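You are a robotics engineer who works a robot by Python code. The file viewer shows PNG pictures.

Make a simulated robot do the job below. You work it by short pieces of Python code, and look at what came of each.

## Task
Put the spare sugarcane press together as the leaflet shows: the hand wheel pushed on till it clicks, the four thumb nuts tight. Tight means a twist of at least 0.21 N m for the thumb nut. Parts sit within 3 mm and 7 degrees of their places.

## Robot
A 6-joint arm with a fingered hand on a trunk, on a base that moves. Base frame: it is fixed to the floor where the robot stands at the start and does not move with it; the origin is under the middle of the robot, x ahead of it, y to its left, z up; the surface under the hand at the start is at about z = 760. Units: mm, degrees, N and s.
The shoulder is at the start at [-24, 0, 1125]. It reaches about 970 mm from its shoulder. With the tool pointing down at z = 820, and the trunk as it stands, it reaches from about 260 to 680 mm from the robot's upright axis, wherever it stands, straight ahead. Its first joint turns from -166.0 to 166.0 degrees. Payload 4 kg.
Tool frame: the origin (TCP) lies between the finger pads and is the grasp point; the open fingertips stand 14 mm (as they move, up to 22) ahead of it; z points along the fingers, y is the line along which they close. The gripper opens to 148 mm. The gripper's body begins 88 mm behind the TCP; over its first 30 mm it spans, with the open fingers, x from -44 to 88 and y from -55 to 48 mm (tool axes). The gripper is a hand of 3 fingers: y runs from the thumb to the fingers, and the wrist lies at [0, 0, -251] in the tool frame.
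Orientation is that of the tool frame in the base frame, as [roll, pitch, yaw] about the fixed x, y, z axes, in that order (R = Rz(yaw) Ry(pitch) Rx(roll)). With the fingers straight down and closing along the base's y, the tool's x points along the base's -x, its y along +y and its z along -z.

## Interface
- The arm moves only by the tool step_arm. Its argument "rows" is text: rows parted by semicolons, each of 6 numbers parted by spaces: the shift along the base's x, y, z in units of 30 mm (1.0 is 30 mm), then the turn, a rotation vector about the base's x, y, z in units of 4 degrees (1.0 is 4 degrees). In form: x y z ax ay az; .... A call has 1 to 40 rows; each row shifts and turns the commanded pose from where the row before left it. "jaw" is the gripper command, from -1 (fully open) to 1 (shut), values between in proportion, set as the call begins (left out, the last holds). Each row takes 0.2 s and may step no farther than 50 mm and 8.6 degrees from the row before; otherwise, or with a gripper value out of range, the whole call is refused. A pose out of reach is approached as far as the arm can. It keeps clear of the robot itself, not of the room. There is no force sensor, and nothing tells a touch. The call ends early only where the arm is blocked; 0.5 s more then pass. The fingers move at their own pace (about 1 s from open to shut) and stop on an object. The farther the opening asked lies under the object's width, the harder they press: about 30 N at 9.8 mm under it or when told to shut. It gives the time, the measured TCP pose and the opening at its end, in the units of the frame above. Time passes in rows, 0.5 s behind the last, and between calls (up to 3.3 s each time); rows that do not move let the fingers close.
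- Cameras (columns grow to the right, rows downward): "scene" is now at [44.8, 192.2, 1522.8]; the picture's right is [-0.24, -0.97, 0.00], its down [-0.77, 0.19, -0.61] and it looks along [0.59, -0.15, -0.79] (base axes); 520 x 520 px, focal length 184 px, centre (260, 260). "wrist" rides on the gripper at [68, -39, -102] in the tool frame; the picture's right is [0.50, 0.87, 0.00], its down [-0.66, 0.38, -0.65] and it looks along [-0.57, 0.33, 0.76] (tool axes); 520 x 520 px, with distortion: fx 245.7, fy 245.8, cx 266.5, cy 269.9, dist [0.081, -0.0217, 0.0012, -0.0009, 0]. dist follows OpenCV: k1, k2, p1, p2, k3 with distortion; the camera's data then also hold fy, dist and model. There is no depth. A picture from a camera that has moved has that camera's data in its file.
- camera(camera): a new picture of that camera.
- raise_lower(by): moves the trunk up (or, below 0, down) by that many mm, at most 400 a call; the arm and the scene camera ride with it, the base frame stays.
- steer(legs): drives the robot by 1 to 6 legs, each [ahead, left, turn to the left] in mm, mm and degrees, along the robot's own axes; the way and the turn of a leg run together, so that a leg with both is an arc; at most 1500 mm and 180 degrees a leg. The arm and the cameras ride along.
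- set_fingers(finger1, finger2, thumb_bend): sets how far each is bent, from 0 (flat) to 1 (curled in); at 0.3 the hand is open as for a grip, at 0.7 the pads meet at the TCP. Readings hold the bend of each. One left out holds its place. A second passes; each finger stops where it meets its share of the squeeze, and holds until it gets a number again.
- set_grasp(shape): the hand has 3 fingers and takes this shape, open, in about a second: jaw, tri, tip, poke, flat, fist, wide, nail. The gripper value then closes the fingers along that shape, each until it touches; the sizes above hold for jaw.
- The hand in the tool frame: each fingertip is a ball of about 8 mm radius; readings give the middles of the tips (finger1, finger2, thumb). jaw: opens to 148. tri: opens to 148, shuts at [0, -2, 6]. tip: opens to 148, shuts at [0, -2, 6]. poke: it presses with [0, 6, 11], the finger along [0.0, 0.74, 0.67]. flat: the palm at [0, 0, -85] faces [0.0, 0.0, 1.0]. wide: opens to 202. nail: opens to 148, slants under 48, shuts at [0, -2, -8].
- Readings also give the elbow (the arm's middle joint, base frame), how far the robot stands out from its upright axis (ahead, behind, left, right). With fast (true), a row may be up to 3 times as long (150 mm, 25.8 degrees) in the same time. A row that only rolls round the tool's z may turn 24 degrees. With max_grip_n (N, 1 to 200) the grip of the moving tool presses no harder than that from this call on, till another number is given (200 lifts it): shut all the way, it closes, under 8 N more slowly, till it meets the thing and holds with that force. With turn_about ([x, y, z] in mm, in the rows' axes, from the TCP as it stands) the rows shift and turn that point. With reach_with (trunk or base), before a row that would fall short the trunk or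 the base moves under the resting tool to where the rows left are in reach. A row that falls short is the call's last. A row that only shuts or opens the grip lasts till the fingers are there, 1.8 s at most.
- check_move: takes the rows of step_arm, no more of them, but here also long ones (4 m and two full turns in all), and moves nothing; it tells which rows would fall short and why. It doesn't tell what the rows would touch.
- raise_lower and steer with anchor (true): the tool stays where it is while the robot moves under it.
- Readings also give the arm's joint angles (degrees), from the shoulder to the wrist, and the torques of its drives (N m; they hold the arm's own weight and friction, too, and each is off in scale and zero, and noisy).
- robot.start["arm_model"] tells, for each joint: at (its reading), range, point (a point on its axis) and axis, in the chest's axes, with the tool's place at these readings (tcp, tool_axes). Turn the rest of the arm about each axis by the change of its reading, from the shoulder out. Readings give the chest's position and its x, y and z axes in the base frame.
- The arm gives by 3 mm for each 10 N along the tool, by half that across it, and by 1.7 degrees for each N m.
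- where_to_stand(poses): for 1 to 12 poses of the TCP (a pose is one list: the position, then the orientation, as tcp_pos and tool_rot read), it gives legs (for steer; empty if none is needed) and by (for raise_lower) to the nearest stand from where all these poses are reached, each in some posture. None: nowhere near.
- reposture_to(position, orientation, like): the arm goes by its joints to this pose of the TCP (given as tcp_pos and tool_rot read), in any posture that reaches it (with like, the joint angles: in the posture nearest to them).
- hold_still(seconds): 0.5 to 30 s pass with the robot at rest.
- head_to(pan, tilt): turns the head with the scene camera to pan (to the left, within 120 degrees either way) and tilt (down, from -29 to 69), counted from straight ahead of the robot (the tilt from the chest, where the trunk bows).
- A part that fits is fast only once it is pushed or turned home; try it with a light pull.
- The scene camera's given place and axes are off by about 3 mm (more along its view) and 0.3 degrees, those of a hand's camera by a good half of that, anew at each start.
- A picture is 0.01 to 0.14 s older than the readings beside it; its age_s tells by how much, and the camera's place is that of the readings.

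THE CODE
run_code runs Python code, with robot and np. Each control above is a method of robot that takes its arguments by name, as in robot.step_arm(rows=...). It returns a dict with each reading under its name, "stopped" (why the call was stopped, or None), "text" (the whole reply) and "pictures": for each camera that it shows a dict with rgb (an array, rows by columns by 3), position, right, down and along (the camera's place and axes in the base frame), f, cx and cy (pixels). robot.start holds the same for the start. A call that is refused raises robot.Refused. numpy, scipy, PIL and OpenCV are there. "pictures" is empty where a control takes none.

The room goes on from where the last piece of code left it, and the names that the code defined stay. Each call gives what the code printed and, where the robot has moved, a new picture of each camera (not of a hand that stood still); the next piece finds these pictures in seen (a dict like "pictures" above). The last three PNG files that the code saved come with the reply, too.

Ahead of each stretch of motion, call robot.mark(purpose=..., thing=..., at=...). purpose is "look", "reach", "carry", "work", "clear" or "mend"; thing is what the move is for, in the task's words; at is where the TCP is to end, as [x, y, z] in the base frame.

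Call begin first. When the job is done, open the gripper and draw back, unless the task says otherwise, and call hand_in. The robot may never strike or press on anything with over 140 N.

Request:
begin()

```text
The code runs in /workdir/runs/start0.
t: 0.0
tcp_pos: [457.8, 12.5, 1116.1]
tool_rot: [-180.0, 0.0, -180.0]
grip_width: 147.8
shape: jaw
bend: [0.3, 0.3, 0.3]
fingertips: [[70.9, 40.7, 5.7], [-71.0, 41.1, 6.1], [0.2, -82.3, 6.2]]
joint angles: [-1.7, 10.1, 0.0, 95.8, -0.2, 66.4, -88.3]
joint torques: [0.39, -15.46, 1.98, -6.77, -0.12, -0.13, -0.03]
elbow: [123.4, 5.2, 1473.2]
trunk travel left (down, up): [-275.0, 42.0]
robot x, y, heading: [0.5, -3.8, 0.0]
stands out: [540.0, 278.0, 349.0, 260.0]
chest position: [-54.2, 0.2, 1129.3]
chest axes: [[0.9912, 0.0, -0.1322], [0.0, 1.0, 0.0], [0.1322, 0.0, 0.9912]]
head pan, tilt: [-13.8, 52.5]
at 0 s; pictures: scene, wrist
```

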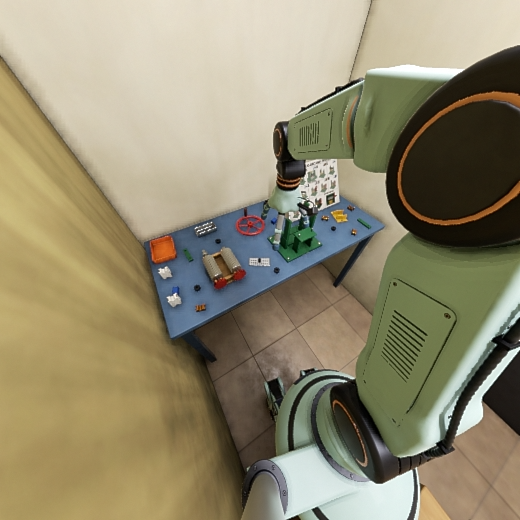

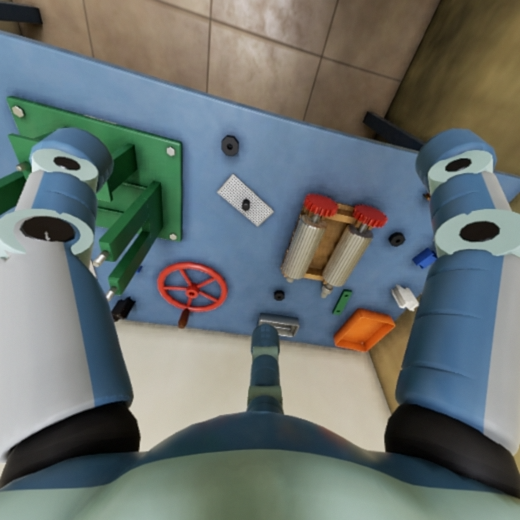

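```python
from PIL import Image
import cv2, json
print(robot.start.keys())
print(robot.start['arm_model'])
for k,p in robot.start['pictures'].items():
    print(k,{a:b for a,b in p.items() if a!='rgb'})
def crop(p,box,s,name):
    im=Image.fromarray(p['rgb']).crop(box)
    im=im.resize((int(im.width*s),int(im.height*s)),Image.LANCZOS); im.save(name)
S0=robot.start['pictures']['scene'];W0=robot.start['pictures']['wrist']
crop(S0,(140,140,400,350),5,'a.png')
crop(W0,(0,60,520,380),2.5,'b.png')
```

```text
dict_keys(['stopped', 'text', 't', 'tcp_pos', 'tool_rot', 'grip_width', 'shape', 'bend', 'fingertips', 'joint angles', 'joint torques', 'elbow', 'trunk travel left (down, up)', 'robot x, y, heading', 'stands out', 'chest position', 'chest axes', 'head pan, tilt', 'pictures', 'arm_model'])
{'at': [-1.66, 10.13, 0.0, 95.81, -0.24, 66.45, -88.26], 'range': [[-164.0, 164.0], [-84.0, 118.0], [0.0, 0.0], [2.0, 147.0], [-164.0, 164.0], [-115.0, 115.0], [-172.0, 172.0]], 'point': [[30.0, 0.0, -167.5], [30.0, 0.0, 0.0], [49.7, 0.6, 110.6], [133.2, 3.0, 361.9], [250.0, 6.4, 368.1], [475.8, 12.9, 303.6], [485.1, 12.9, 234.2]], 'axis': [[0.0, 0.0, -1.0], [-0.0289, 0.9996, 0.0], [0.0, 0.0, 0.0], [-0.0289, 0.9996, 0.0], [0.9612, 0.0278, -0.2746], [-0.0301, 0.9995, -0.0041], [0.1326, -0.0001, -0.9912]], 'slides': [False, False, False, False, False, False, False], 'tcp': [509.1, 12.9, 55.1], 'tool_axes': [[-0.9912, 0.0001, -0.1326], [0.0001, 1.0, -0.0001], [0.1326, -0.0001, -0.9912]]}
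scene {'position': array([  44.8,  192.2, 1522.8]), 'right': array([-0.2394, -0.9709,  0.    ]), 'down': array([-0.7701,  0.1898, -0.609 ]), 'along': array([ 0.5913, -0.1458, -0.7931]), 'f': 183.9, 'cx': 260.0, 'cy': 260.0, 'age_s': 0.121}
wrist {'position': array([ 390.9,  -24.6, 1219.2]), 'right': array([-0.4982,  0.8671,  0.0014]), 'down': array([0.6557, 0.3758, 0.6549]), 'along': array([ 0.5672,  0.3272, -0.7558]), 'f': 245.7, 'cx': 266.5, 'cy': 269.9, 'fy': 245.8, 'dist': array([ 0.081 , -0.0217,  0.0012, -0.0009,  0.    ]), 'model': 'radial', 'age_s': 0.113}
at 0 s; pictures: a.png, b.png
```

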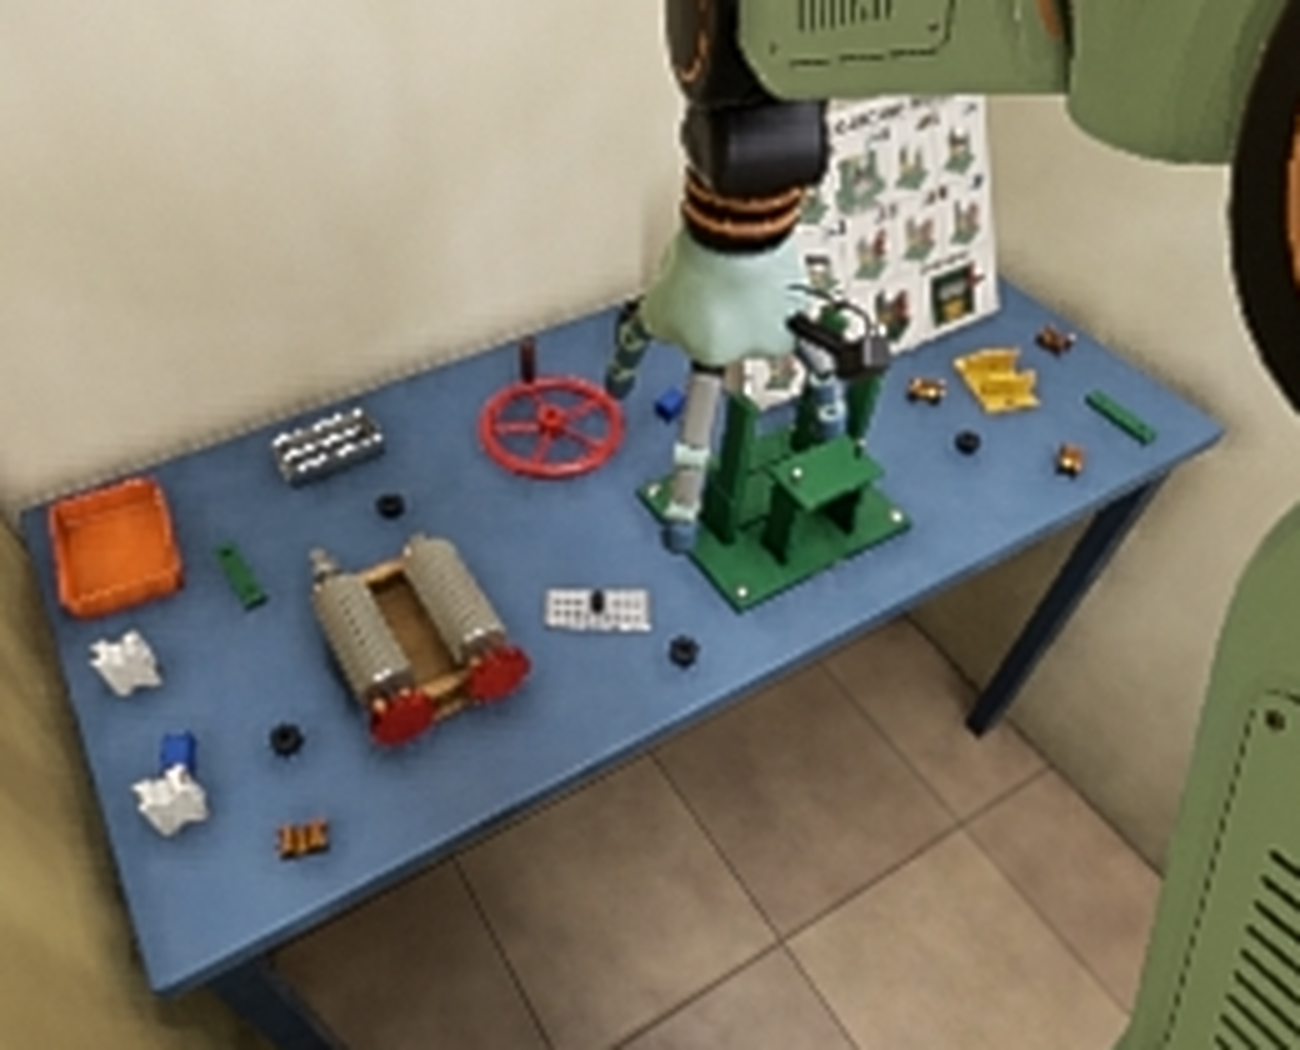

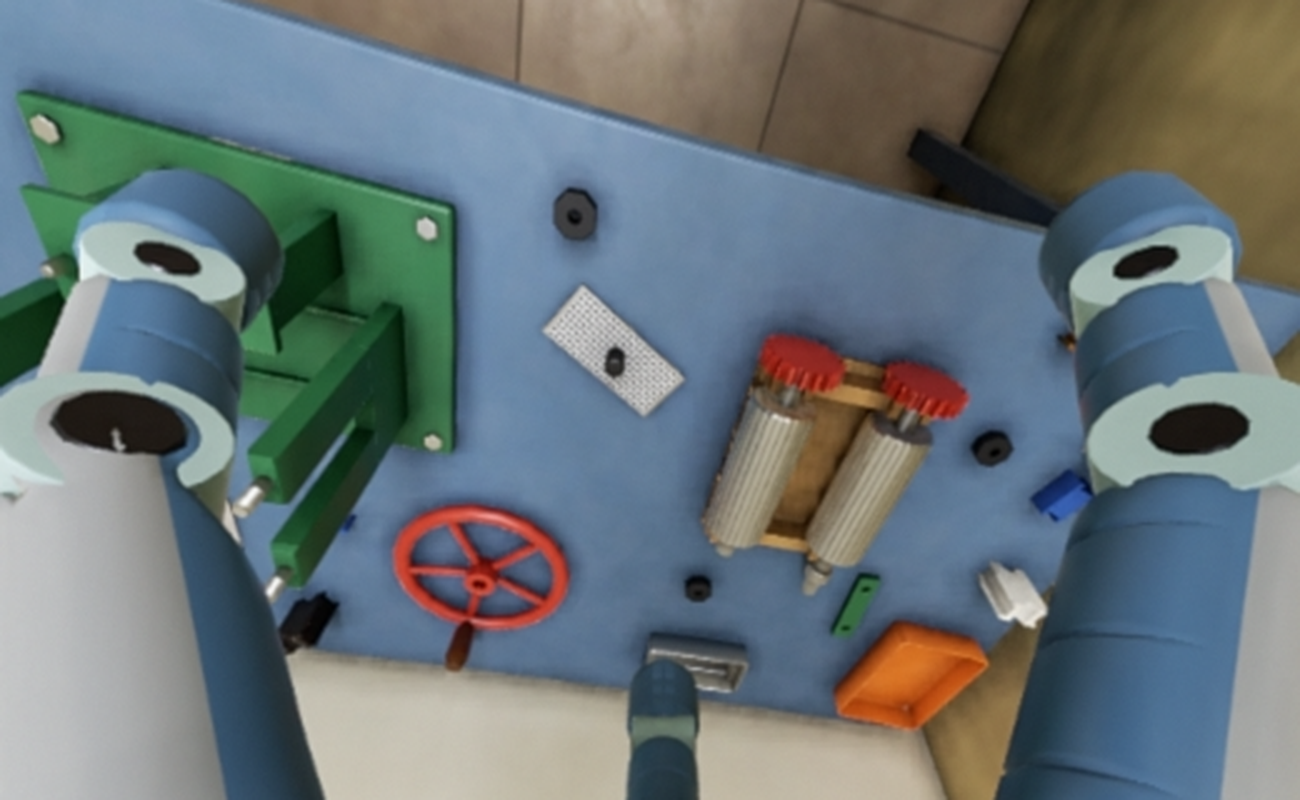

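```python
from scipy.spatial.transform import Rotation as Rot
np.set_printoptions(precision=1,suppress=True,linewidth=160)
def KD(p):
    K=np.array([[p['f'],0,p['cx']],[0,p.get('fy',p['f']),p['cy']],[0,0,1.]])
    return K,np.array(p.get('dist',np.zeros(5)),float)
def CR(p): return np.array([p['right'],p['down'],p['along']],float).T
def ray(p,u,v):
    K,D=KD(p)
    n=cv2.undistortPointsIter(np.array([[[u,v]]],float),K,D,None,None,(3,50,1e-9))[0,0]
    d=CR(p)@np.array([n[0],n[1],1.]); return d/np.linalg.norm(d)
def onz(p,u,v,z=760):
    d=ray(p,u,v);o=np.array(p['position'],float); return o+d*(z-o[2])/d[2]
def proj(p,X):
    K,D=KD(p);X=np.atleast_2d(np.array(X,float))
    c=(X-p['position'])@CR(p)
    return cv2.projectPoints(c,np.zeros(3),np.zeros(3),K,D)[0][:,0]
def tri(obs):
    A=np.zeros((3,3));b=np.zeros(3)
    for p,u,v in obs:
        d=ray(p,u,v);M=np.eye(3)-np.outer(d,d);A+=M;b+=M@p['position']
    X=np.linalg.solve(A,b)
    return X,[np.round(proj(p,X)[0]-[u,v],1) for p,u,v in obs]
pts={'tabFL':(160,995),'tabFR':(1222,432),'tabBL':(22,515),'baseFL':(742,608),'baseFR':(910,522),'baseBL':(640,492),'leafR':(998,310),'leafL':(755,405),'wheel':(550,425),'tray':(115,550),'grater':(328,447),'nut1':(390,505),'nut2':(286,740),'nut3':(684,652),'nut4':(967,442),'sieve':(598,610),'bar1':(240,575),'bar2':(1120,418),'white1':(125,662),'white2':(170,800),'blue1':(178,750),'blue2':(670,403),'br1':(303,838),'br2':(925,390),'br3':(1070,460),'br4':(1055,340),'yel':(997,380),'roll':(420,630)}
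for k,(u,v) in pts.items(): print(k,onz(S0,140+u/5-.5,140+v/5-.5,765))
print(robot.start['text'])
```

```text
tabFL [316.7 481.8 765. ]
tabFR [ 683.  -738.2  765. ]
tabBL [885.7 655.1 765. ]
baseFL [568.3 -85.5 765. ]
baseFR [ 637.6 -306.8  765. ]
baseBL [754.4 -27.  765. ]
leafR [ 971.9 -596.5  765. ]
leafL [ 865.2 -205.5  765. ]
wheel [890.2  49.7 765. ]
tray [806.5 550.1 765. ]
grater [915.6 315.1 765. ]
nut1 [802.4 253.  765. ]
nut2 [523.5 378.  765. ]
nut3 [529.8 -11.2 765. ]
nut4 [ 740.8 -429.9  765. ]
sieve [601.4  59.7 765. ]
bar1 [737.9 418.4 765. ]
bar2 [ 735.  -632.7  765. ]
white1 [650.8 529.6 765. ]
white2 [486.5 480.6 765. ]
blue1 [536.8 475.4 765. ]
blue2 [ 894.1 -103.9  765. ]
br1 [421.7 367.1 765. ]
br2 [ 840.9 -423.7  765. ]
br3 [ 683.5 -533.2  765. ]
br4 [ 893.3 -637.2  765. ]
yel [ 836.9 -521.6  765. ]
roll [620.  241.3 765. ]
t: 0.0
tcp_pos: [457.8, 12.5, 1116.1]
tool_rot: [-180.0, 0.0, -180.0]
grip_width: 147.8
shape: jaw
bend: [0.3, 0.3, 0.3]
fingertips: [[70.9, 40.7, 5.7], [-71.0, 41.1, 6.1], [0.2, -82.3, 6.2]]
joint angles: [-1.7, 10.1, 0.0, 95.8, -0.2, 66.4, -88.3]
joint torques: [0.39, -15.46, 1.98, -6.77, -0.12, -0.13, -0.03]
elbow: [123.4, 5.2, 1473.2]
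trunk travel left (down, up): [-275.0, 42.0]
robot x, y, heading: [0.5, -3.8, 0.0]
stands out: [540.0, 278.0, 349.0, 260.0]
chest position: [-54.2, 0.2, 1129.3]
chest axes: [[0.9912, 0.0, -0.1322], [0.0, 1.0, 0.0], [0.1322, 0.0, 0.9912]]
head pan, tilt: [-13.8, 52.5]
at 0 s; pictures: none, as the robot has not moved
```

```python
crop(S0,(160,280,440,520),4,'a.png')
for u,v in [(266,380),(276,378),(272,415),(303,371),(312,370)]:
    print(u,v,onz(S0,u,v,100),onz(S0,u,v,250))
print('leg',onz(S0,212,360,0),onz(S0,336,286,0))
for P in [[696,-137,900],[890,50,800],[915,315,790],[806,550,790],[893,-637,790]]:
    r=robot.where_to_stand(poses=[P+[180,0,-163]]); print(P,r['text'])
```

```text
266 380 [141.6 128.1 100. ] [131.4 134.9 250. ]
276 378 [136.5  61.8 100. ] [126.9  75.6 250. ]
272 415 [-35.1 138.6 100. ] [-26.7 144.3 250. ]
303 371 [ 131.2 -124.4  100. ] [122.1 -91.  250. ]
312 370 [ 122.2 -185.   100. ] [ 114.1 -145.2  250. ]
leg [363.1 477.8   0. ] [ 709.  -708.8    0. ]
[696, -137, 900] legs: [[150.0, -75.0, 0.0]]
by: 0.0
[890, 50, 800] legs: [[375.0, 0.0, 0.0]]
by: 0.0
[915, 315, 790] legs: [[375.0, 150.0, 0.0]]
by: -200.0
[806, 550, 790] legs: [[375.0, 150.0, 0.0]]
by: -200.0
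[893, -637, 790] legs: [[450.0, -300.0, 0.0]]
by: 0.0
at 0 s; pictures: scene, wrist, a.png
```

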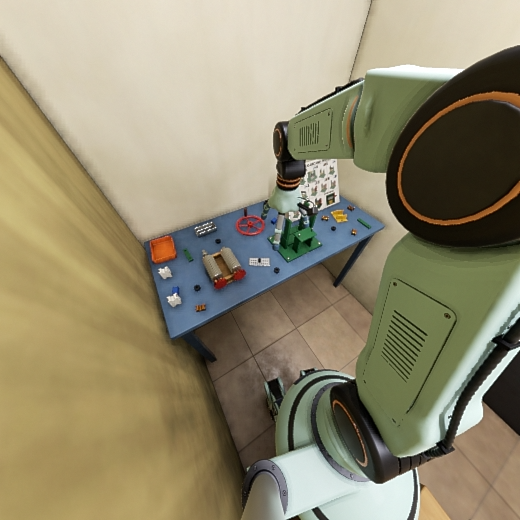

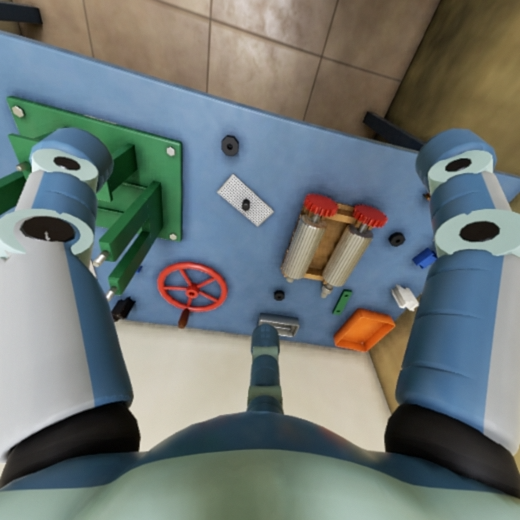

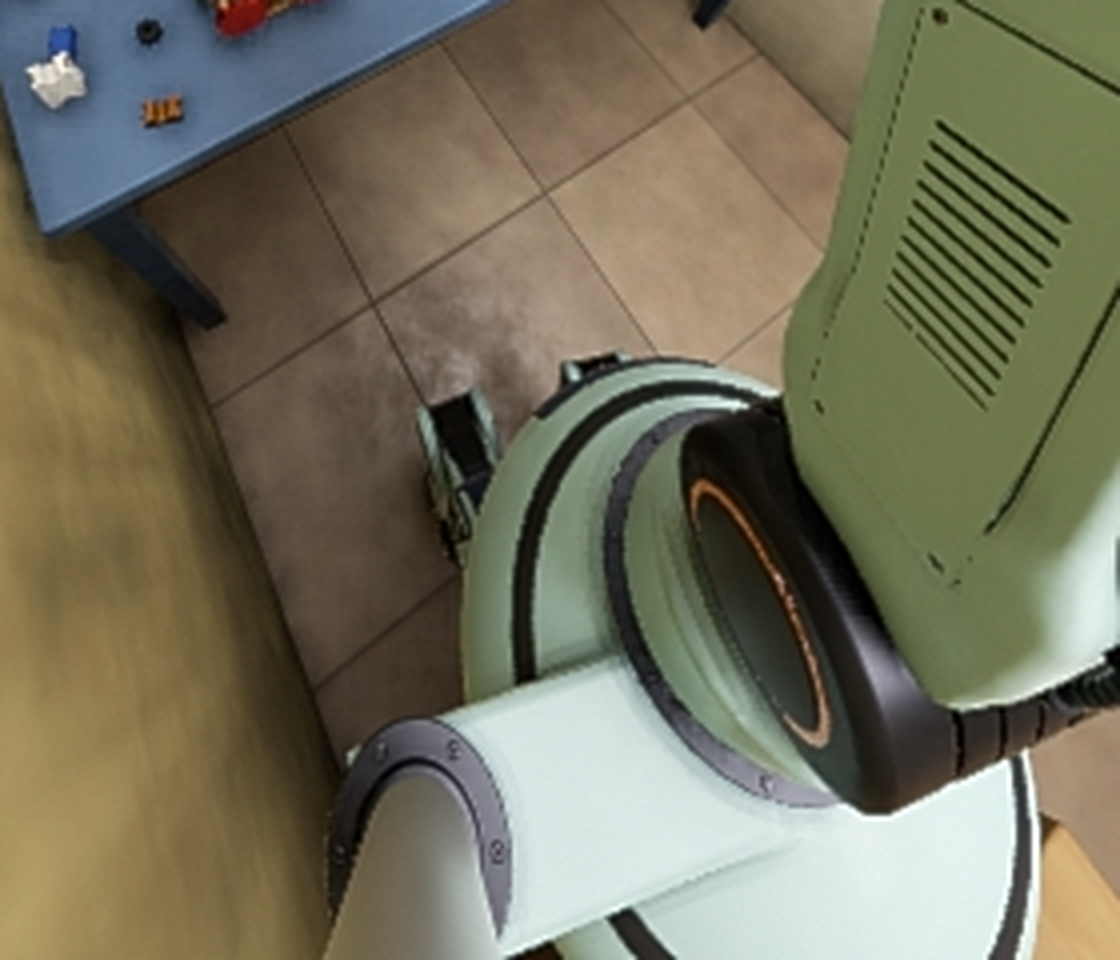

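```python
for z in (760,850,900):
    print(z,[onz(S0,160+u/4,280+v/4,z)[:2] for u,v in [(660,357),(560,395),(490,480),(462,600),(770,390),(1040,850),(1000,950)]])
B=onz(W0,395/2.5,60+305/2.5,772);print(B)
for z in range(880,1041,20): print(z,onz(W0,250/2.5,60+450/2.5,z), onz(W0,240/2.5,60+510/2.5,z))
# table front edge from wrist
e=[onz(W0,u/2.5,60+v/2.5,760) for u,v in [(232,0),(520,82),(765,152),(1030,228)]];print(e)
e=np.array(e);d=e[-1]-e[0];print(np.degrees(np.arctan2(-d[0],d[1])))
```

```text
760 [array([ 77.3, -56.3]), array([71.8, 41.5]), array([ 30.1, 119.3]), array([-34.4, 162.8]), array([  31.1, -138.7]), array([-243.4, -174.1]), array([-271.4, -119.2])]
850 [array([ 73.5, -27. ]), array([68.6, 59.3]), array([ 31.8, 127.9]), array([-25. , 166.3]), array([ 32.8, -99.7]), array([-209.4, -130.9]), array([-234.1,  -82.5])]
900 [array([ 71.3, -10.7]), array([66.8, 69.1]), array([ 32.8, 132.7]), array([-19.9, 168.2]), array([ 33.7, -78. ]), array([-190.5, -106.9]), array([-213.4,  -62.1])]
[ 641.7 -105.6  772. ]
880 [ 722.9 -140.9  880. ] [ 780.  -140.4  880. ]
900 [ 703.3 -134.   900. ] [ 757.1 -133.6  900. ]
920 [ 683.7 -127.2  920. ] [ 734.2 -126.8  920. ]
940 [ 664.1 -120.3  940. ] [ 711.2 -119.9  940. ]
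960 [ 644.6 -113.5  960. ] [ 688.3 -113.1  960. ]
980 [ 625.  -106.6  980. ] [ 665.3 -106.3  980. ]
1000 [ 605.4  -99.7 1000. ] [ 642.4  -99.5 1000. ]
1020 [ 585.8  -92.9 1020. ] [ 619.4  -92.6 1020. ]
1040 [ 566.3  -86.  1040. ] [ 596.5  -85.8 1040. ]
[array([ 523.3, -222. ,  760. ]), array([476.2, -75.1, 760. ]), array([431.4,  72.2, 760. ]), array([380.5, 255.9, 760. ])]
16.641761840220767
at 0 s; pictures: none, as the robot has not moved
```

```python
TH=np.radians(16.7)
RT=Rot.from_euler('z',TH).as_matrix()
def T2B(p): return RT@np.array(p,float)
def B2T(p): return RT.T@np.array(p,float)
last=robot.start
def upd(r):
    global last
    last=r
    if r.get('stopped'): print('STOPPED',r['stopped'])
    return r
def pose(r=None):
    r=r or last
    return np.array(r['tcp_pos'],float),Rot.from_euler('xyz',r['tool_rot'],degrees=True).as_matrix()
def st(r=None):
    r=r or last
    P,R=pose(r)
    print('t',r['t'],'tcpT',B2T(P),'rotT',Rot.from_matrix(RT.T@R).as_euler('xyz',degrees=True),'w',r['grip_width'],'J',r['joint angles'],'base',B2T(list(r['robot x, y, heading'][:2])+[0])[:2],r['robot x, y, heading'][2],'chest',B2T(r['chest position']),r['trunk travel left (down, up)'])
def drive(a,b,head=16.7,**kw):
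    x,y,h=last['robot x, y, heading']
    d=T2B([a,b,0])[:2]-[x,y]; th=np.radians(head-h)
    ang=np.radians(h)+th/2
    v=np.array([[np.cos(ang),np.sin(ang)],[-np.sin(ang),np.cos(ang)]])@d/np.sinc(th/2/np.pi)
    return upd(robot.steer(legs=[[float(v[0]),float(v[1]),float(head-h)]],**kw))
robot.mark(purpose='look',thing='leaflet',at=T2B([660,-370,1116]).tolist())
r=drive(200,-380);print(r['text']);st()
```

```text
t: 3.5
tcp_pos: [733.7, -149.9, 1116.7]
tool_rot: [-180.0, 0.0, -162.8]
grip_width: 147.8
shape: jaw
bend: [0.3, 0.3, 0.3]
fingertips: [[70.9, 40.7, 5.7], [-71.0, 41.1, 6.1], [0.2, -82.3, 6.2]]
joint angles: [-1.6, 10.1, 0.0, 95.8, -0.2, 66.5, -88.3]
joint torques: [0.36, -14.61, 1.71, -6.31, -0.13, -0.07, -0.11]
elbow: [419.9, -254.5, 1470.1]
trunk travel left (down, up): [-275.0, 42.0]
robot x, y, heading: [298.2, -297.1, 17.2]
stands out: [541.0, 277.0, 348.0, 260.0]
chest position: [249.5, -312.8, 1130.3]
chest axes: [[0.9469, 0.2927, -0.1328], [-0.2953, 0.9554, 0.0007], [0.1271, 0.0386, 0.9911]]
head pan, tilt: [-13.9, 52.5]
t 3.5 tcpT [ 659.7 -354.4 1116.7] rotT [-180.     0.  -179.5] w 147.8 J [-1.6, 10.1, 0.0, 95.8, -0.2, 66.5, -88.3] base [ 200.2 -370.3] 17.2 chest [ 149.1 -371.3 1130.3] [-275.0, 42.0]
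at 3 s; pictures: scene, wrist
```

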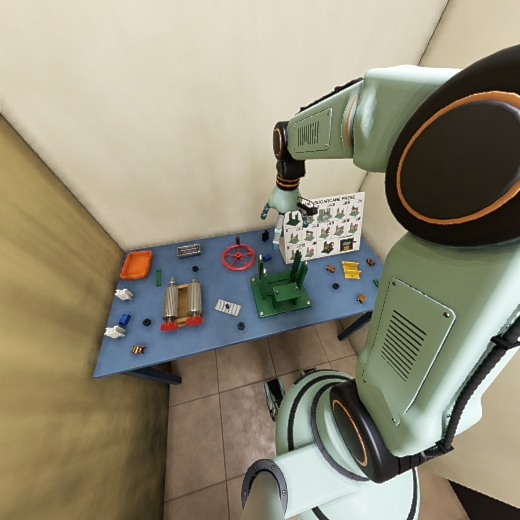

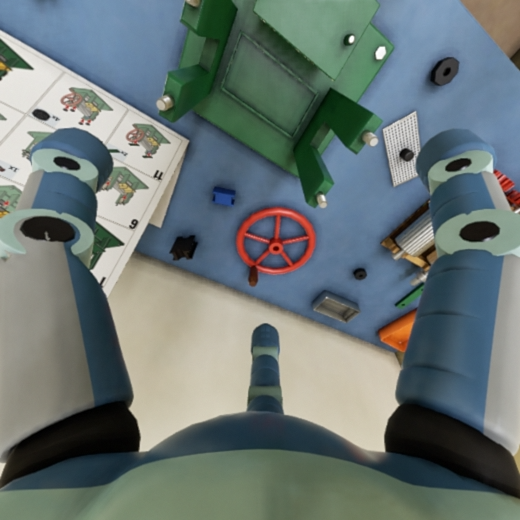

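```python
S1=seen['scene'];W1=seen['wrist']
crop(S1,(90,180,390,390),5,'a.png')
crop(S1,(270,180,390,320),9,'b.png')
crop(W1,(120,0,470,340),3.5,'c.png')
```

```text
at 3 s; pictures: a.png, b.png, c.png
```

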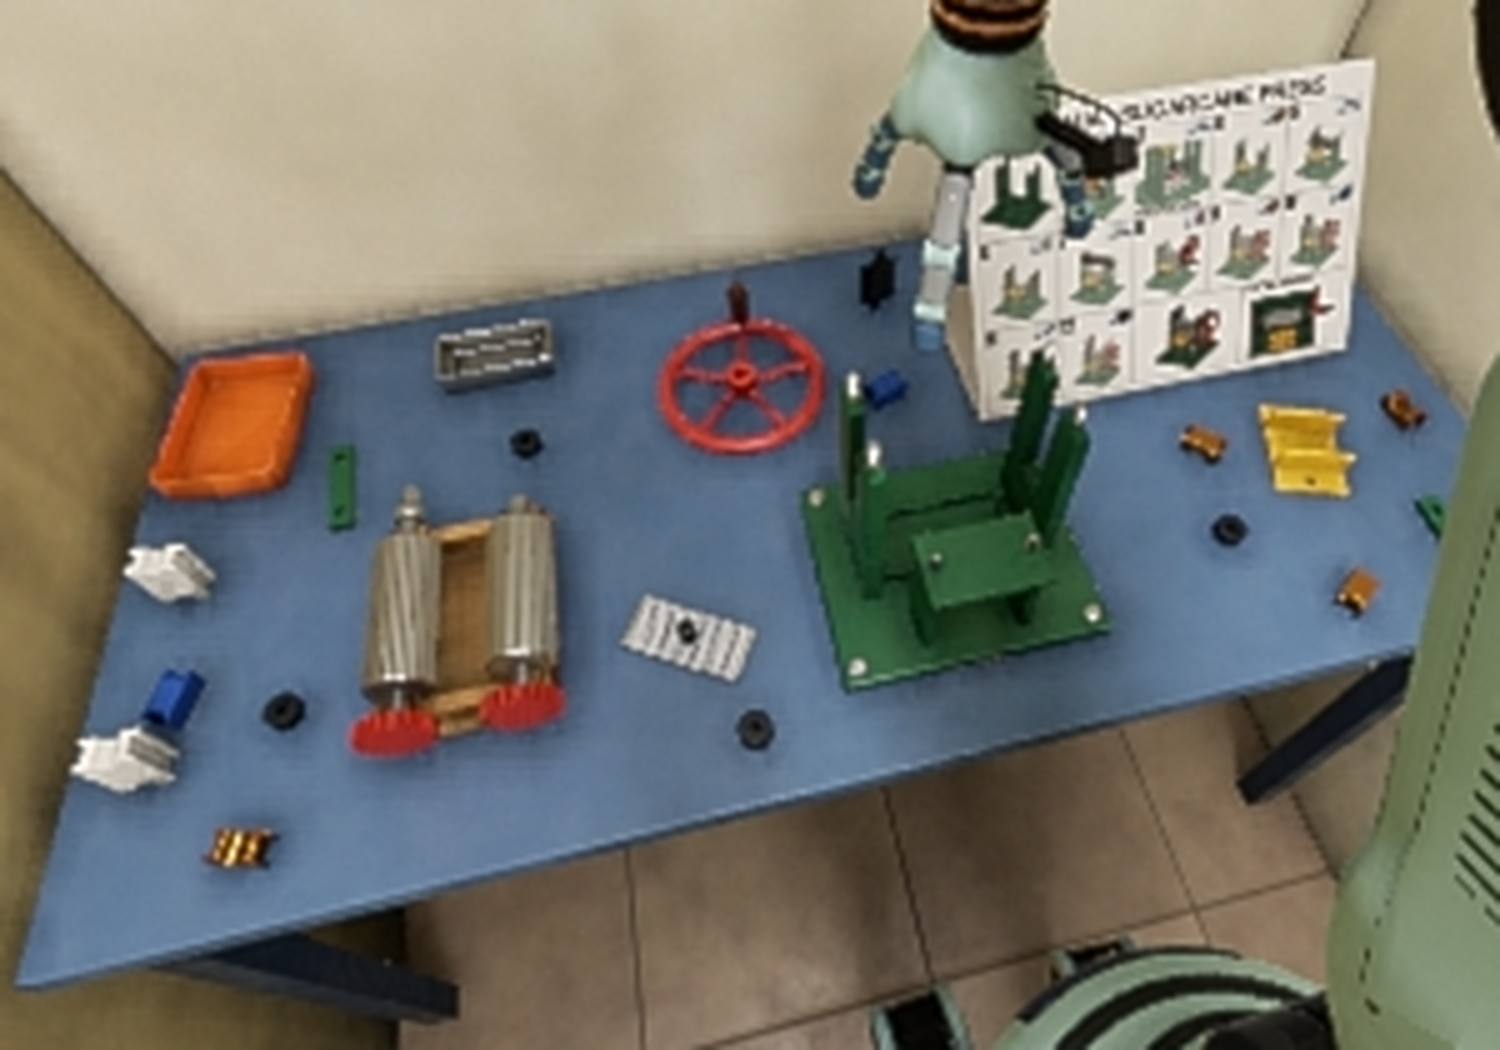

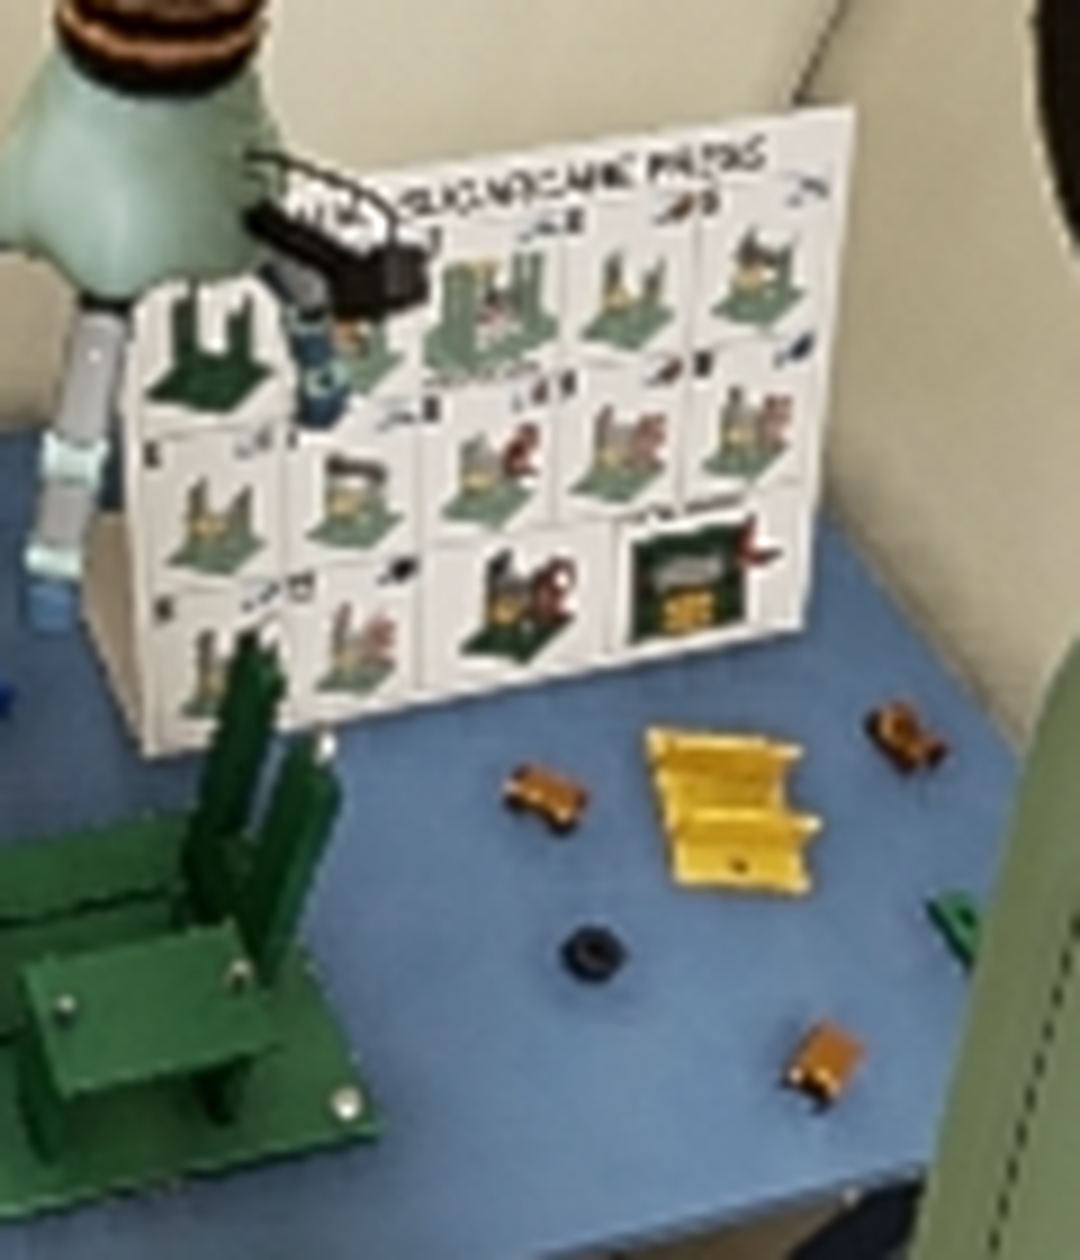

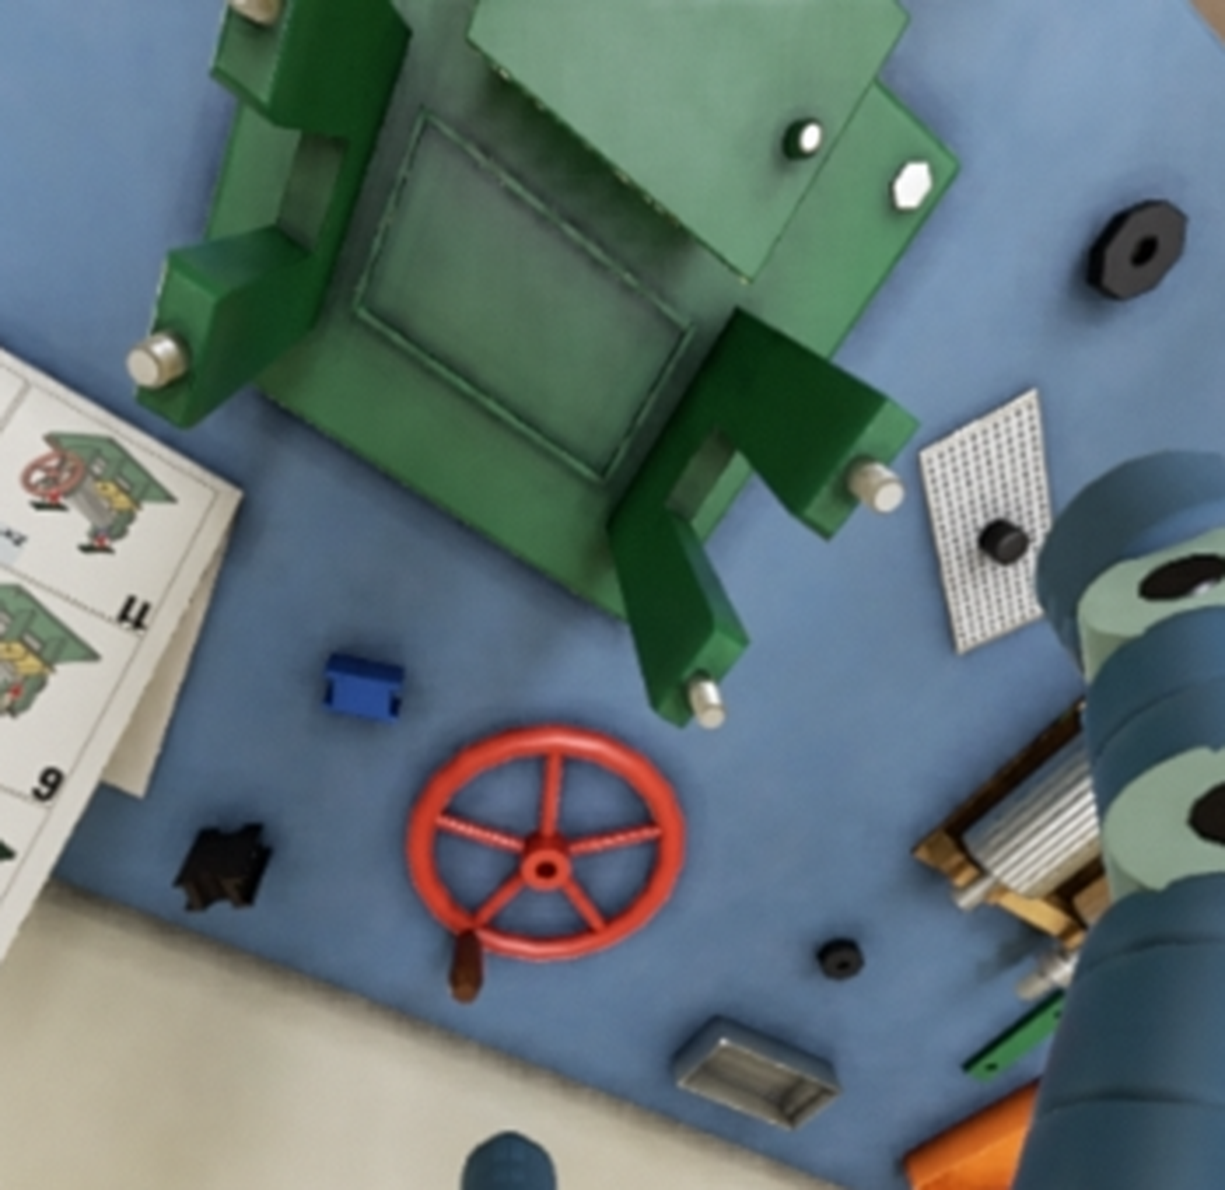

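```python
def px(box,s,u,v): return box[0]+u/s-.5, box[1]+v/s-.5
bx=(270,180)
BL=B2T(onz(S1,*px(bx,9,150,758)));BR=B2T(onz(S1,*px(bx,9,803,628)));print(BL,BR)
for z in range(950,1200,25): print(z,B2T(onz(S1,*px(bx,9,855,103),z)))
print(B2T(onz(W1,*px((120,0),3.5,242,492))),B2T(onz(W1,*px((120,0),3.5,142,798))))
# studs
for a,b in [((852,380),(706,708)),((875,452),(882,492)),((1045,355),(152,365))]:
    X,e=tri([(S1,*px((90,180),5,*a)),(W1,*px((120,0),3.5,*b))]);print(B2T(X),e)
CAMP=np.array([68,-39,-102.])
P,R=pose();print(R.T@(W1['position']-P),R.T@CR(W1))
CAMP=R.T@(W1['position']-P);CAMR=R.T@CR(W1)
```

```text
[ 760.7 -439.   760. ] [ 762.1 -856.   760. ]
950 [1006.5 -950.9  950. ]
975 [ 973.4 -917.2  975. ]
1000 [ 940.2 -883.5 1000. ]
1025 [ 907.  -849.8 1025. ]
1050 [ 873.9 -816.1 1050. ]
1075 [ 840.7 -782.4 1075. ]
1100 [ 807.5 -748.7 1100. ]
1125 [ 774.4 -715.  1125. ]
1150 [ 741.2 -681.3 1150. ]
1175 [ 708.  -647.6 1175. ]
[ 755.5 -449.   760. ] [ 947.9 -447.   760. ]
[ 669.4 -282.2  976.9] [array([0.9, 1. ]), array([0.3, 5. ])]
[ 601.2 -282.5  979.5] [array([0.9, 0.7]), array([0.3, 4.9])]
[ 672.4 -445.2  962.6] [array([1.8, 0.3]), array([6.9, 8.7])]
[  65.2  -39.2 -102.4] [[ 0.5 -0.7 -0.6]
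 [ 0.9  0.4  0.3]
 [-0.  -0.7  0.8]]
at 3 s; pictures: none, as the robot has not moved
```

```python
from scipy.spatial.transform import Slerp
r=upd(robot.camera(camera='wrist'));P,R=pose();w=r['pictures']['wrist']
CAMP=R.T@(w['position']-P);CAMR=R.T@CR(w);print(CAMP);st()
def tp():
    P,R=pose();return B2T(P),RT.T@R
def Rz(a): return Rot.from_euler('z',a,degrees=True).as_matrix()
def Ry(a): return Rot.from_euler('y',a,degrees=True).as_matrix()
def Rx(a): return Rot.from_euler('x',a,degrees=True).as_matrix()
DOWN=np.diag([-1.,1,-1])
def mkrows(wps,start=None,v=40,w=7.5):
    P,R=start if start is not None else tp()
    rows=[]
    for wp in wps:
        P2=np.array(wp[0],float);R2=R if wp[1] is None else wp[1]
        vv=wp[2] if len(wp)>2 else v
        rv=Rot.from_matrix(R2@R.T).as_rotvec(degrees=True)
        roll=np.linalg.norm(P2-P)<1e-6 and np.linalg.norm(np.cross(rv,R[:,2]))<1e-3
        n=int(max(1,np.ceil(np.linalg.norm(P2-P)/vv-1e-6),np.ceil(np.linalg.norm(rv)/(w if not roll else max(w,w))-1e-6)))
        rows+=[np.r_[T2B(P2-P)/n/30,T2B(rv)/n/4]]*n
        P,R=P2,R2
    return rows,(P,R)
def rtxt(rows): return '; '.join(' '.join('%.5f'%x for x in r) for r in rows)
def check(wps,start=None,**k):
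    rows,_=mkrows(wps,start,v=150,w=25)
    r=robot.check_move(rows=rtxt(rows));print(r['text']);return r
cmd=None
def go(wps,jaw=None,start=None,v=40,w=7.5,wait=0,quiet=False,**kw):
    global cmd
    rows,end=mkrows(wps,start,v,w); rows+=[np.zeros(6)]*wait
    if jaw is not None: kw['jaw']=jaw
    for i in range(0,len(rows),40):
        r=upd(robot.step_arm(rows=rtxt(rows[i:i+40]),**kw))
        if r.get('stopped'): break
    cmd=end
    if not quiet:
        st();P,R=tp();print('  err',P-end[0],Rot.from_matrix(R@end[1].T).as_rotvec(degrees=True))
    return r
def campose(C,along,down_hint):
    a=np.array(along,float);a/=np.linalg.norm(a);d=np.array(down_hint,float);d-=a*(a@d);d/=np.linalg.norm(d)
    Rc=np.array([np.cross(d,a),d,a]).T
    R=Rc@CAMR.T
    return np.array(C,float)-R@CAMP,R
Pl,Rl=campose([615,-648,990],[.985,0,-.17],[0,0,1]);print(Pl,Rl, Pl+Rl@[0,0,-251])
for t in last['fingertips']: print(Pl+Rl@t)
wps=[([690,-560,1085],Slerp([0,1],Rot.from_matrix([tp()[1],Rl]))(.6).as_matrix()),(Pl,Rl)]
check(wps)
```

```text
Traceback (most recent call last):
  File "code8", line 3, in <module>
    r=upd(robot.camera(camera='wrist'));P,R=pose();w=r['pictures']['wrist']
                                            ~~~~^^
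  File "code5", line 14, in pose
    return np.array(r['tcp_pos'],float),Rot.from_euler('xyz',r['tool_rot'],degrees=True).as_matrix()
                    ~^^^^^^^^^^^
KeyError: 'tcp_pos'
at 3 s; pictures: none, as the robot has not moved
```

```python
print(last['text'],last.keys())
print({a:b for a,b in last['pictures']['wrist'].items() if a!='rgb'});print({a:b for a,b in W1.items() if a!='rgb'})
def upd(r):
    global last
    if 'tcp_pos' in r: last=r
    if r.get('stopped'): print('STOPPED',r['stopped'])
    return r
w=last['pictures']['wrist']
last=dict(robot.start); P,R=pose(); CAMP=R.T@(W0['position']-P);CAMR=R.T@CR(W0);print(CAMP,np.round(CAMR,3).tolist())
Rn=CR(w)@CAMR.T;Pn=w['position']-Rn@CAMP;print(Pn,Rot.from_matrix(Rn).as_euler('xyz',degrees=True))
```

```text
taken dict_keys(['stopped', 'text', 'taken', 'pictures'])
{'position': array([ 683. , -206.6, 1219.1]), 'right': array([-0.7,  0.7,  0. ]), 'down': array([0.5, 0.6, 0.7]), 'along': array([ 0.4,  0.5, -0.8]), 'f': 245.7, 'cx': 266.5, 'cy': 269.9, 'fy': 245.8, 'dist': array([ 0.1, -0. ,  0. , -0. ,  0. ]), 'model': 'radial', 'age_s': 0.125}
{'position': array([ 683. , -206.6, 1219.1]), 'right': array([-0.7,  0.7,  0. ]), 'down': array([0.5, 0.6, 0.7]), 'along': array([ 0.4,  0.5, -0.8]), 'f': 245.7, 'cx': 266.5, 'cy': 269.9, 'fy': 245.8, 'dist': array([ 0.1, -0. ,  0. , -0. ,  0. ]), 'model': 'radial', 'age_s': 0.125}
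[  66.9  -37.1 -103.1] [[0.498, -0.656, -0.567], [0.867, 0.376, 0.327], [-0.001, -0.655, 0.756]]
[ 735.8 -151.4 1115.9] [-180.    -0.1 -162.8]
at 3 s; pictures: none, as the robot has not moved
```

```python
from scipy.spatial.transform import Slerp
last.update({'tcp_pos':[733.7,-149.9,1116.7],'tool_rot':[-180,0,-162.8],'robot x, y, heading':[298.2,-297.1,17.2]})
CAMP=np.array([68,-39,-102.])
LOG=[]
def upd(r):
    global last
    if 'tcp_pos' in r: last=r;LOG.append(r)
    if r.get('stopped'): print('STOPPED',r['stopped'])
    return r
def tp():
    P,R=pose();return B2T(P),RT.T@R
def Rz(a): return Rot.from_euler('z',a,degrees=True).as_matrix()
def Ry(a): return Rot.from_euler('y',a,degrees=True).as_matrix()
def Rx(a): return Rot.from_euler('x',a,degrees=True).as_matrix()
def slerp(A,B,t): return Slerp([0,1],Rot.from_matrix([A,B]))(t).as_matrix()
DOWN=np.diag([-1.,1,-1])
def mkrows(wps,start=None,v=40,w=7.5):
    P,R=start if start is not None else tp()
    rows=[]
    for wp in wps:
        P2=np.array(wp[0],float);R2=R if wp[1] is None else wp[1]
        vv=wp[2] if len(wp)>2 else v
        rv=Rot.from_matrix(R2@R.T).as_rotvec(degrees=True)
        n=int(max(1,np.ceil(np.linalg.norm(P2-P)/vv-1e-6),np.ceil(np.linalg.norm(rv)/w-1e-6)))
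        rows+=[np.r_[T2B(P2-P)/n/30,T2B(rv)/n/4]]*n
        P,R=P2,R2
    return rows,(P,R)
def rtxt(rows): return '; '.join(' '.join('%.5f'%x for x in r) for r in rows)
def check(wps,start=None,**k):
    rows,_=mkrows(wps,start,v=100,w=20)
    r=robot.check_move(rows=rtxt(rows));print(r['text']);return r
cmd=None
def go(wps,jaw=None,start=None,v=40,w=7.5,wait=0,quiet=False,**kw):
    global cmd
    rows,end=mkrows(wps,start,v,w); rows+=[np.zeros(6)]*wait
    if jaw is not None: kw['jaw']=jaw
    for i in range(0,len(rows),40):
        r=upd(robot.step_arm(rows=rtxt(rows[i:i+40]),**kw))
        if r.get('stopped'): break
    cmd=end
    if not quiet:
        st();P,R=tp();print('  err',P-end[0],Rot.from_matrix(R@end[1].T).as_rotvec(degrees=True))
    return r
def campose(C,along,down_hint):
    a=np.array(along,float);a/=np.linalg.norm(a);d=np.array(down_hint,float);d-=a*(a@d);d/=np.linalg.norm(d)
    Rc=np.array([np.cross(d,a),d,a]).T
    R=Rc@CAMR.T
    return np.array(C,float)-R@CAMP,R
CAMR=Rot.from_matrix(CAMR).as_matrix()
Pl,Rl=campose([615,-648,990],[.985,0,-.17],[0,0,1]);print(Pl,Rl, Pl+Rl@[0,0,-251])
for t in last['fingertips']: print(Pl+Rl@t)
wps=[([690,-560,1095],slerp(tp()[1],Rl,.6)),(Pl,Rl)]
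check(wps)
```

```text
[ 740.3 -648.2  960.7] [[-0.7  0.4  0.6]
 [ 0.5  0.9 -0. ]
 [-0.5  0.3 -0.8]] [ 581.3 -647.9 1155. ]
[ 712.1 -577.6  930.1]
[ 807.6 -648.  1008. ]
[ 712.3 -719.5  929.9]
every row is in reach
fingertips at the last pose, as now bent (base frame): [[848.0, -347.0, 930.0], [960.0, -388.0, 1008.0], [889.0, -483.0, 930.0]]
at 3 s; pictures: scene, wrist
```

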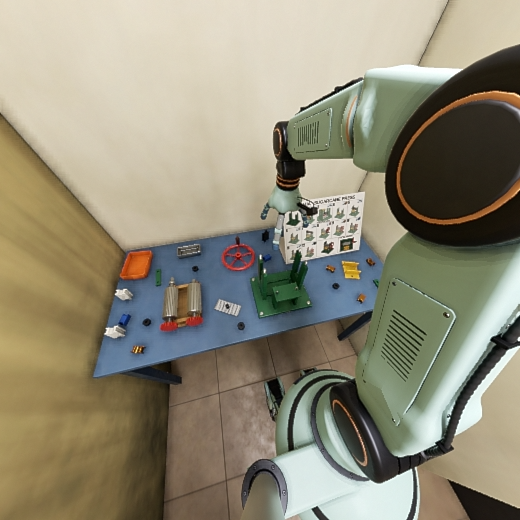

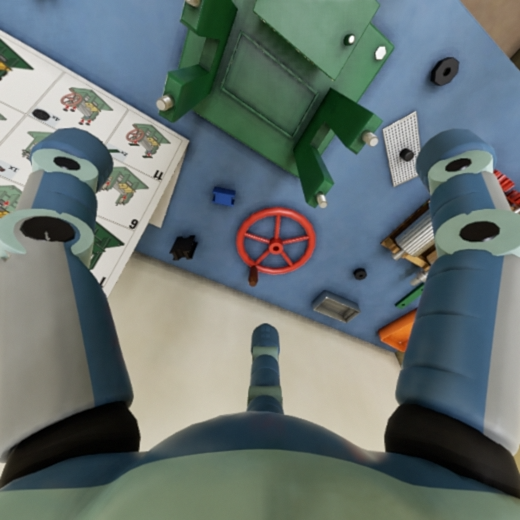

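```python
Pl,Rl=campose([625,-600,1005],[.985,0,-.17],[0,0,1])
wps=[([690,-540,1095],slerp(tp()[1],Rl,.6)),(Pl,Rl)]
robot.mark(purpose='look',thing='leaflet',at=T2B(Pl).tolist())
r=go(wps)
print(r['pictures'].keys())
def leaf(p,name,s=4,box=(0,0,420,300)):
    # rectified leaflet
    O=np.array([759,-441,760.]);ex=np.array([0,-1,0.]);ey=np.array([.5,0,.866])
    xs=np.arange(box[0],box[2],1/s);ys=np.arange(box[3],box[1],-1/s)
    X=O+xs[None,:,None]*ex+ys[:,None,None]*ey
    uv=proj(p,X.reshape(-1,3)@RT.T).reshape(len(ys),len(xs),2).astype(np.float32)
    im=cv2.remap(p['rgb'],uv[...,0],uv[...,1],cv2.INTER_LANCZOS4)
    Image.fromarray(im).save(name);return im
WL1=robot.camera(camera='wrist')['pictures']['wrist']
leaf(WL1,'a.png',4)
P,R=pose();print(R.T@(WL1['position']-P))
```

```text
t 5.7 tcpT [ 750.5 -599.7  975. ] rotT [158.2  33.5 143.5] w 147.8 J [29.9, 25.9, 0.0, 110.1, 87.3, 20.8, -168.4] base [ 200.1 -370.1] 17.2 chest [ 149.2 -371.  1129.8] [-275.0, 42.0]
  err [ 0.3  0.5 -0.7] [-0.3  0.  -0.1]
dict_keys([])
[  66.   -38.5 -101.2]
at 6 s; pictures: scene, wrist, a.png
```

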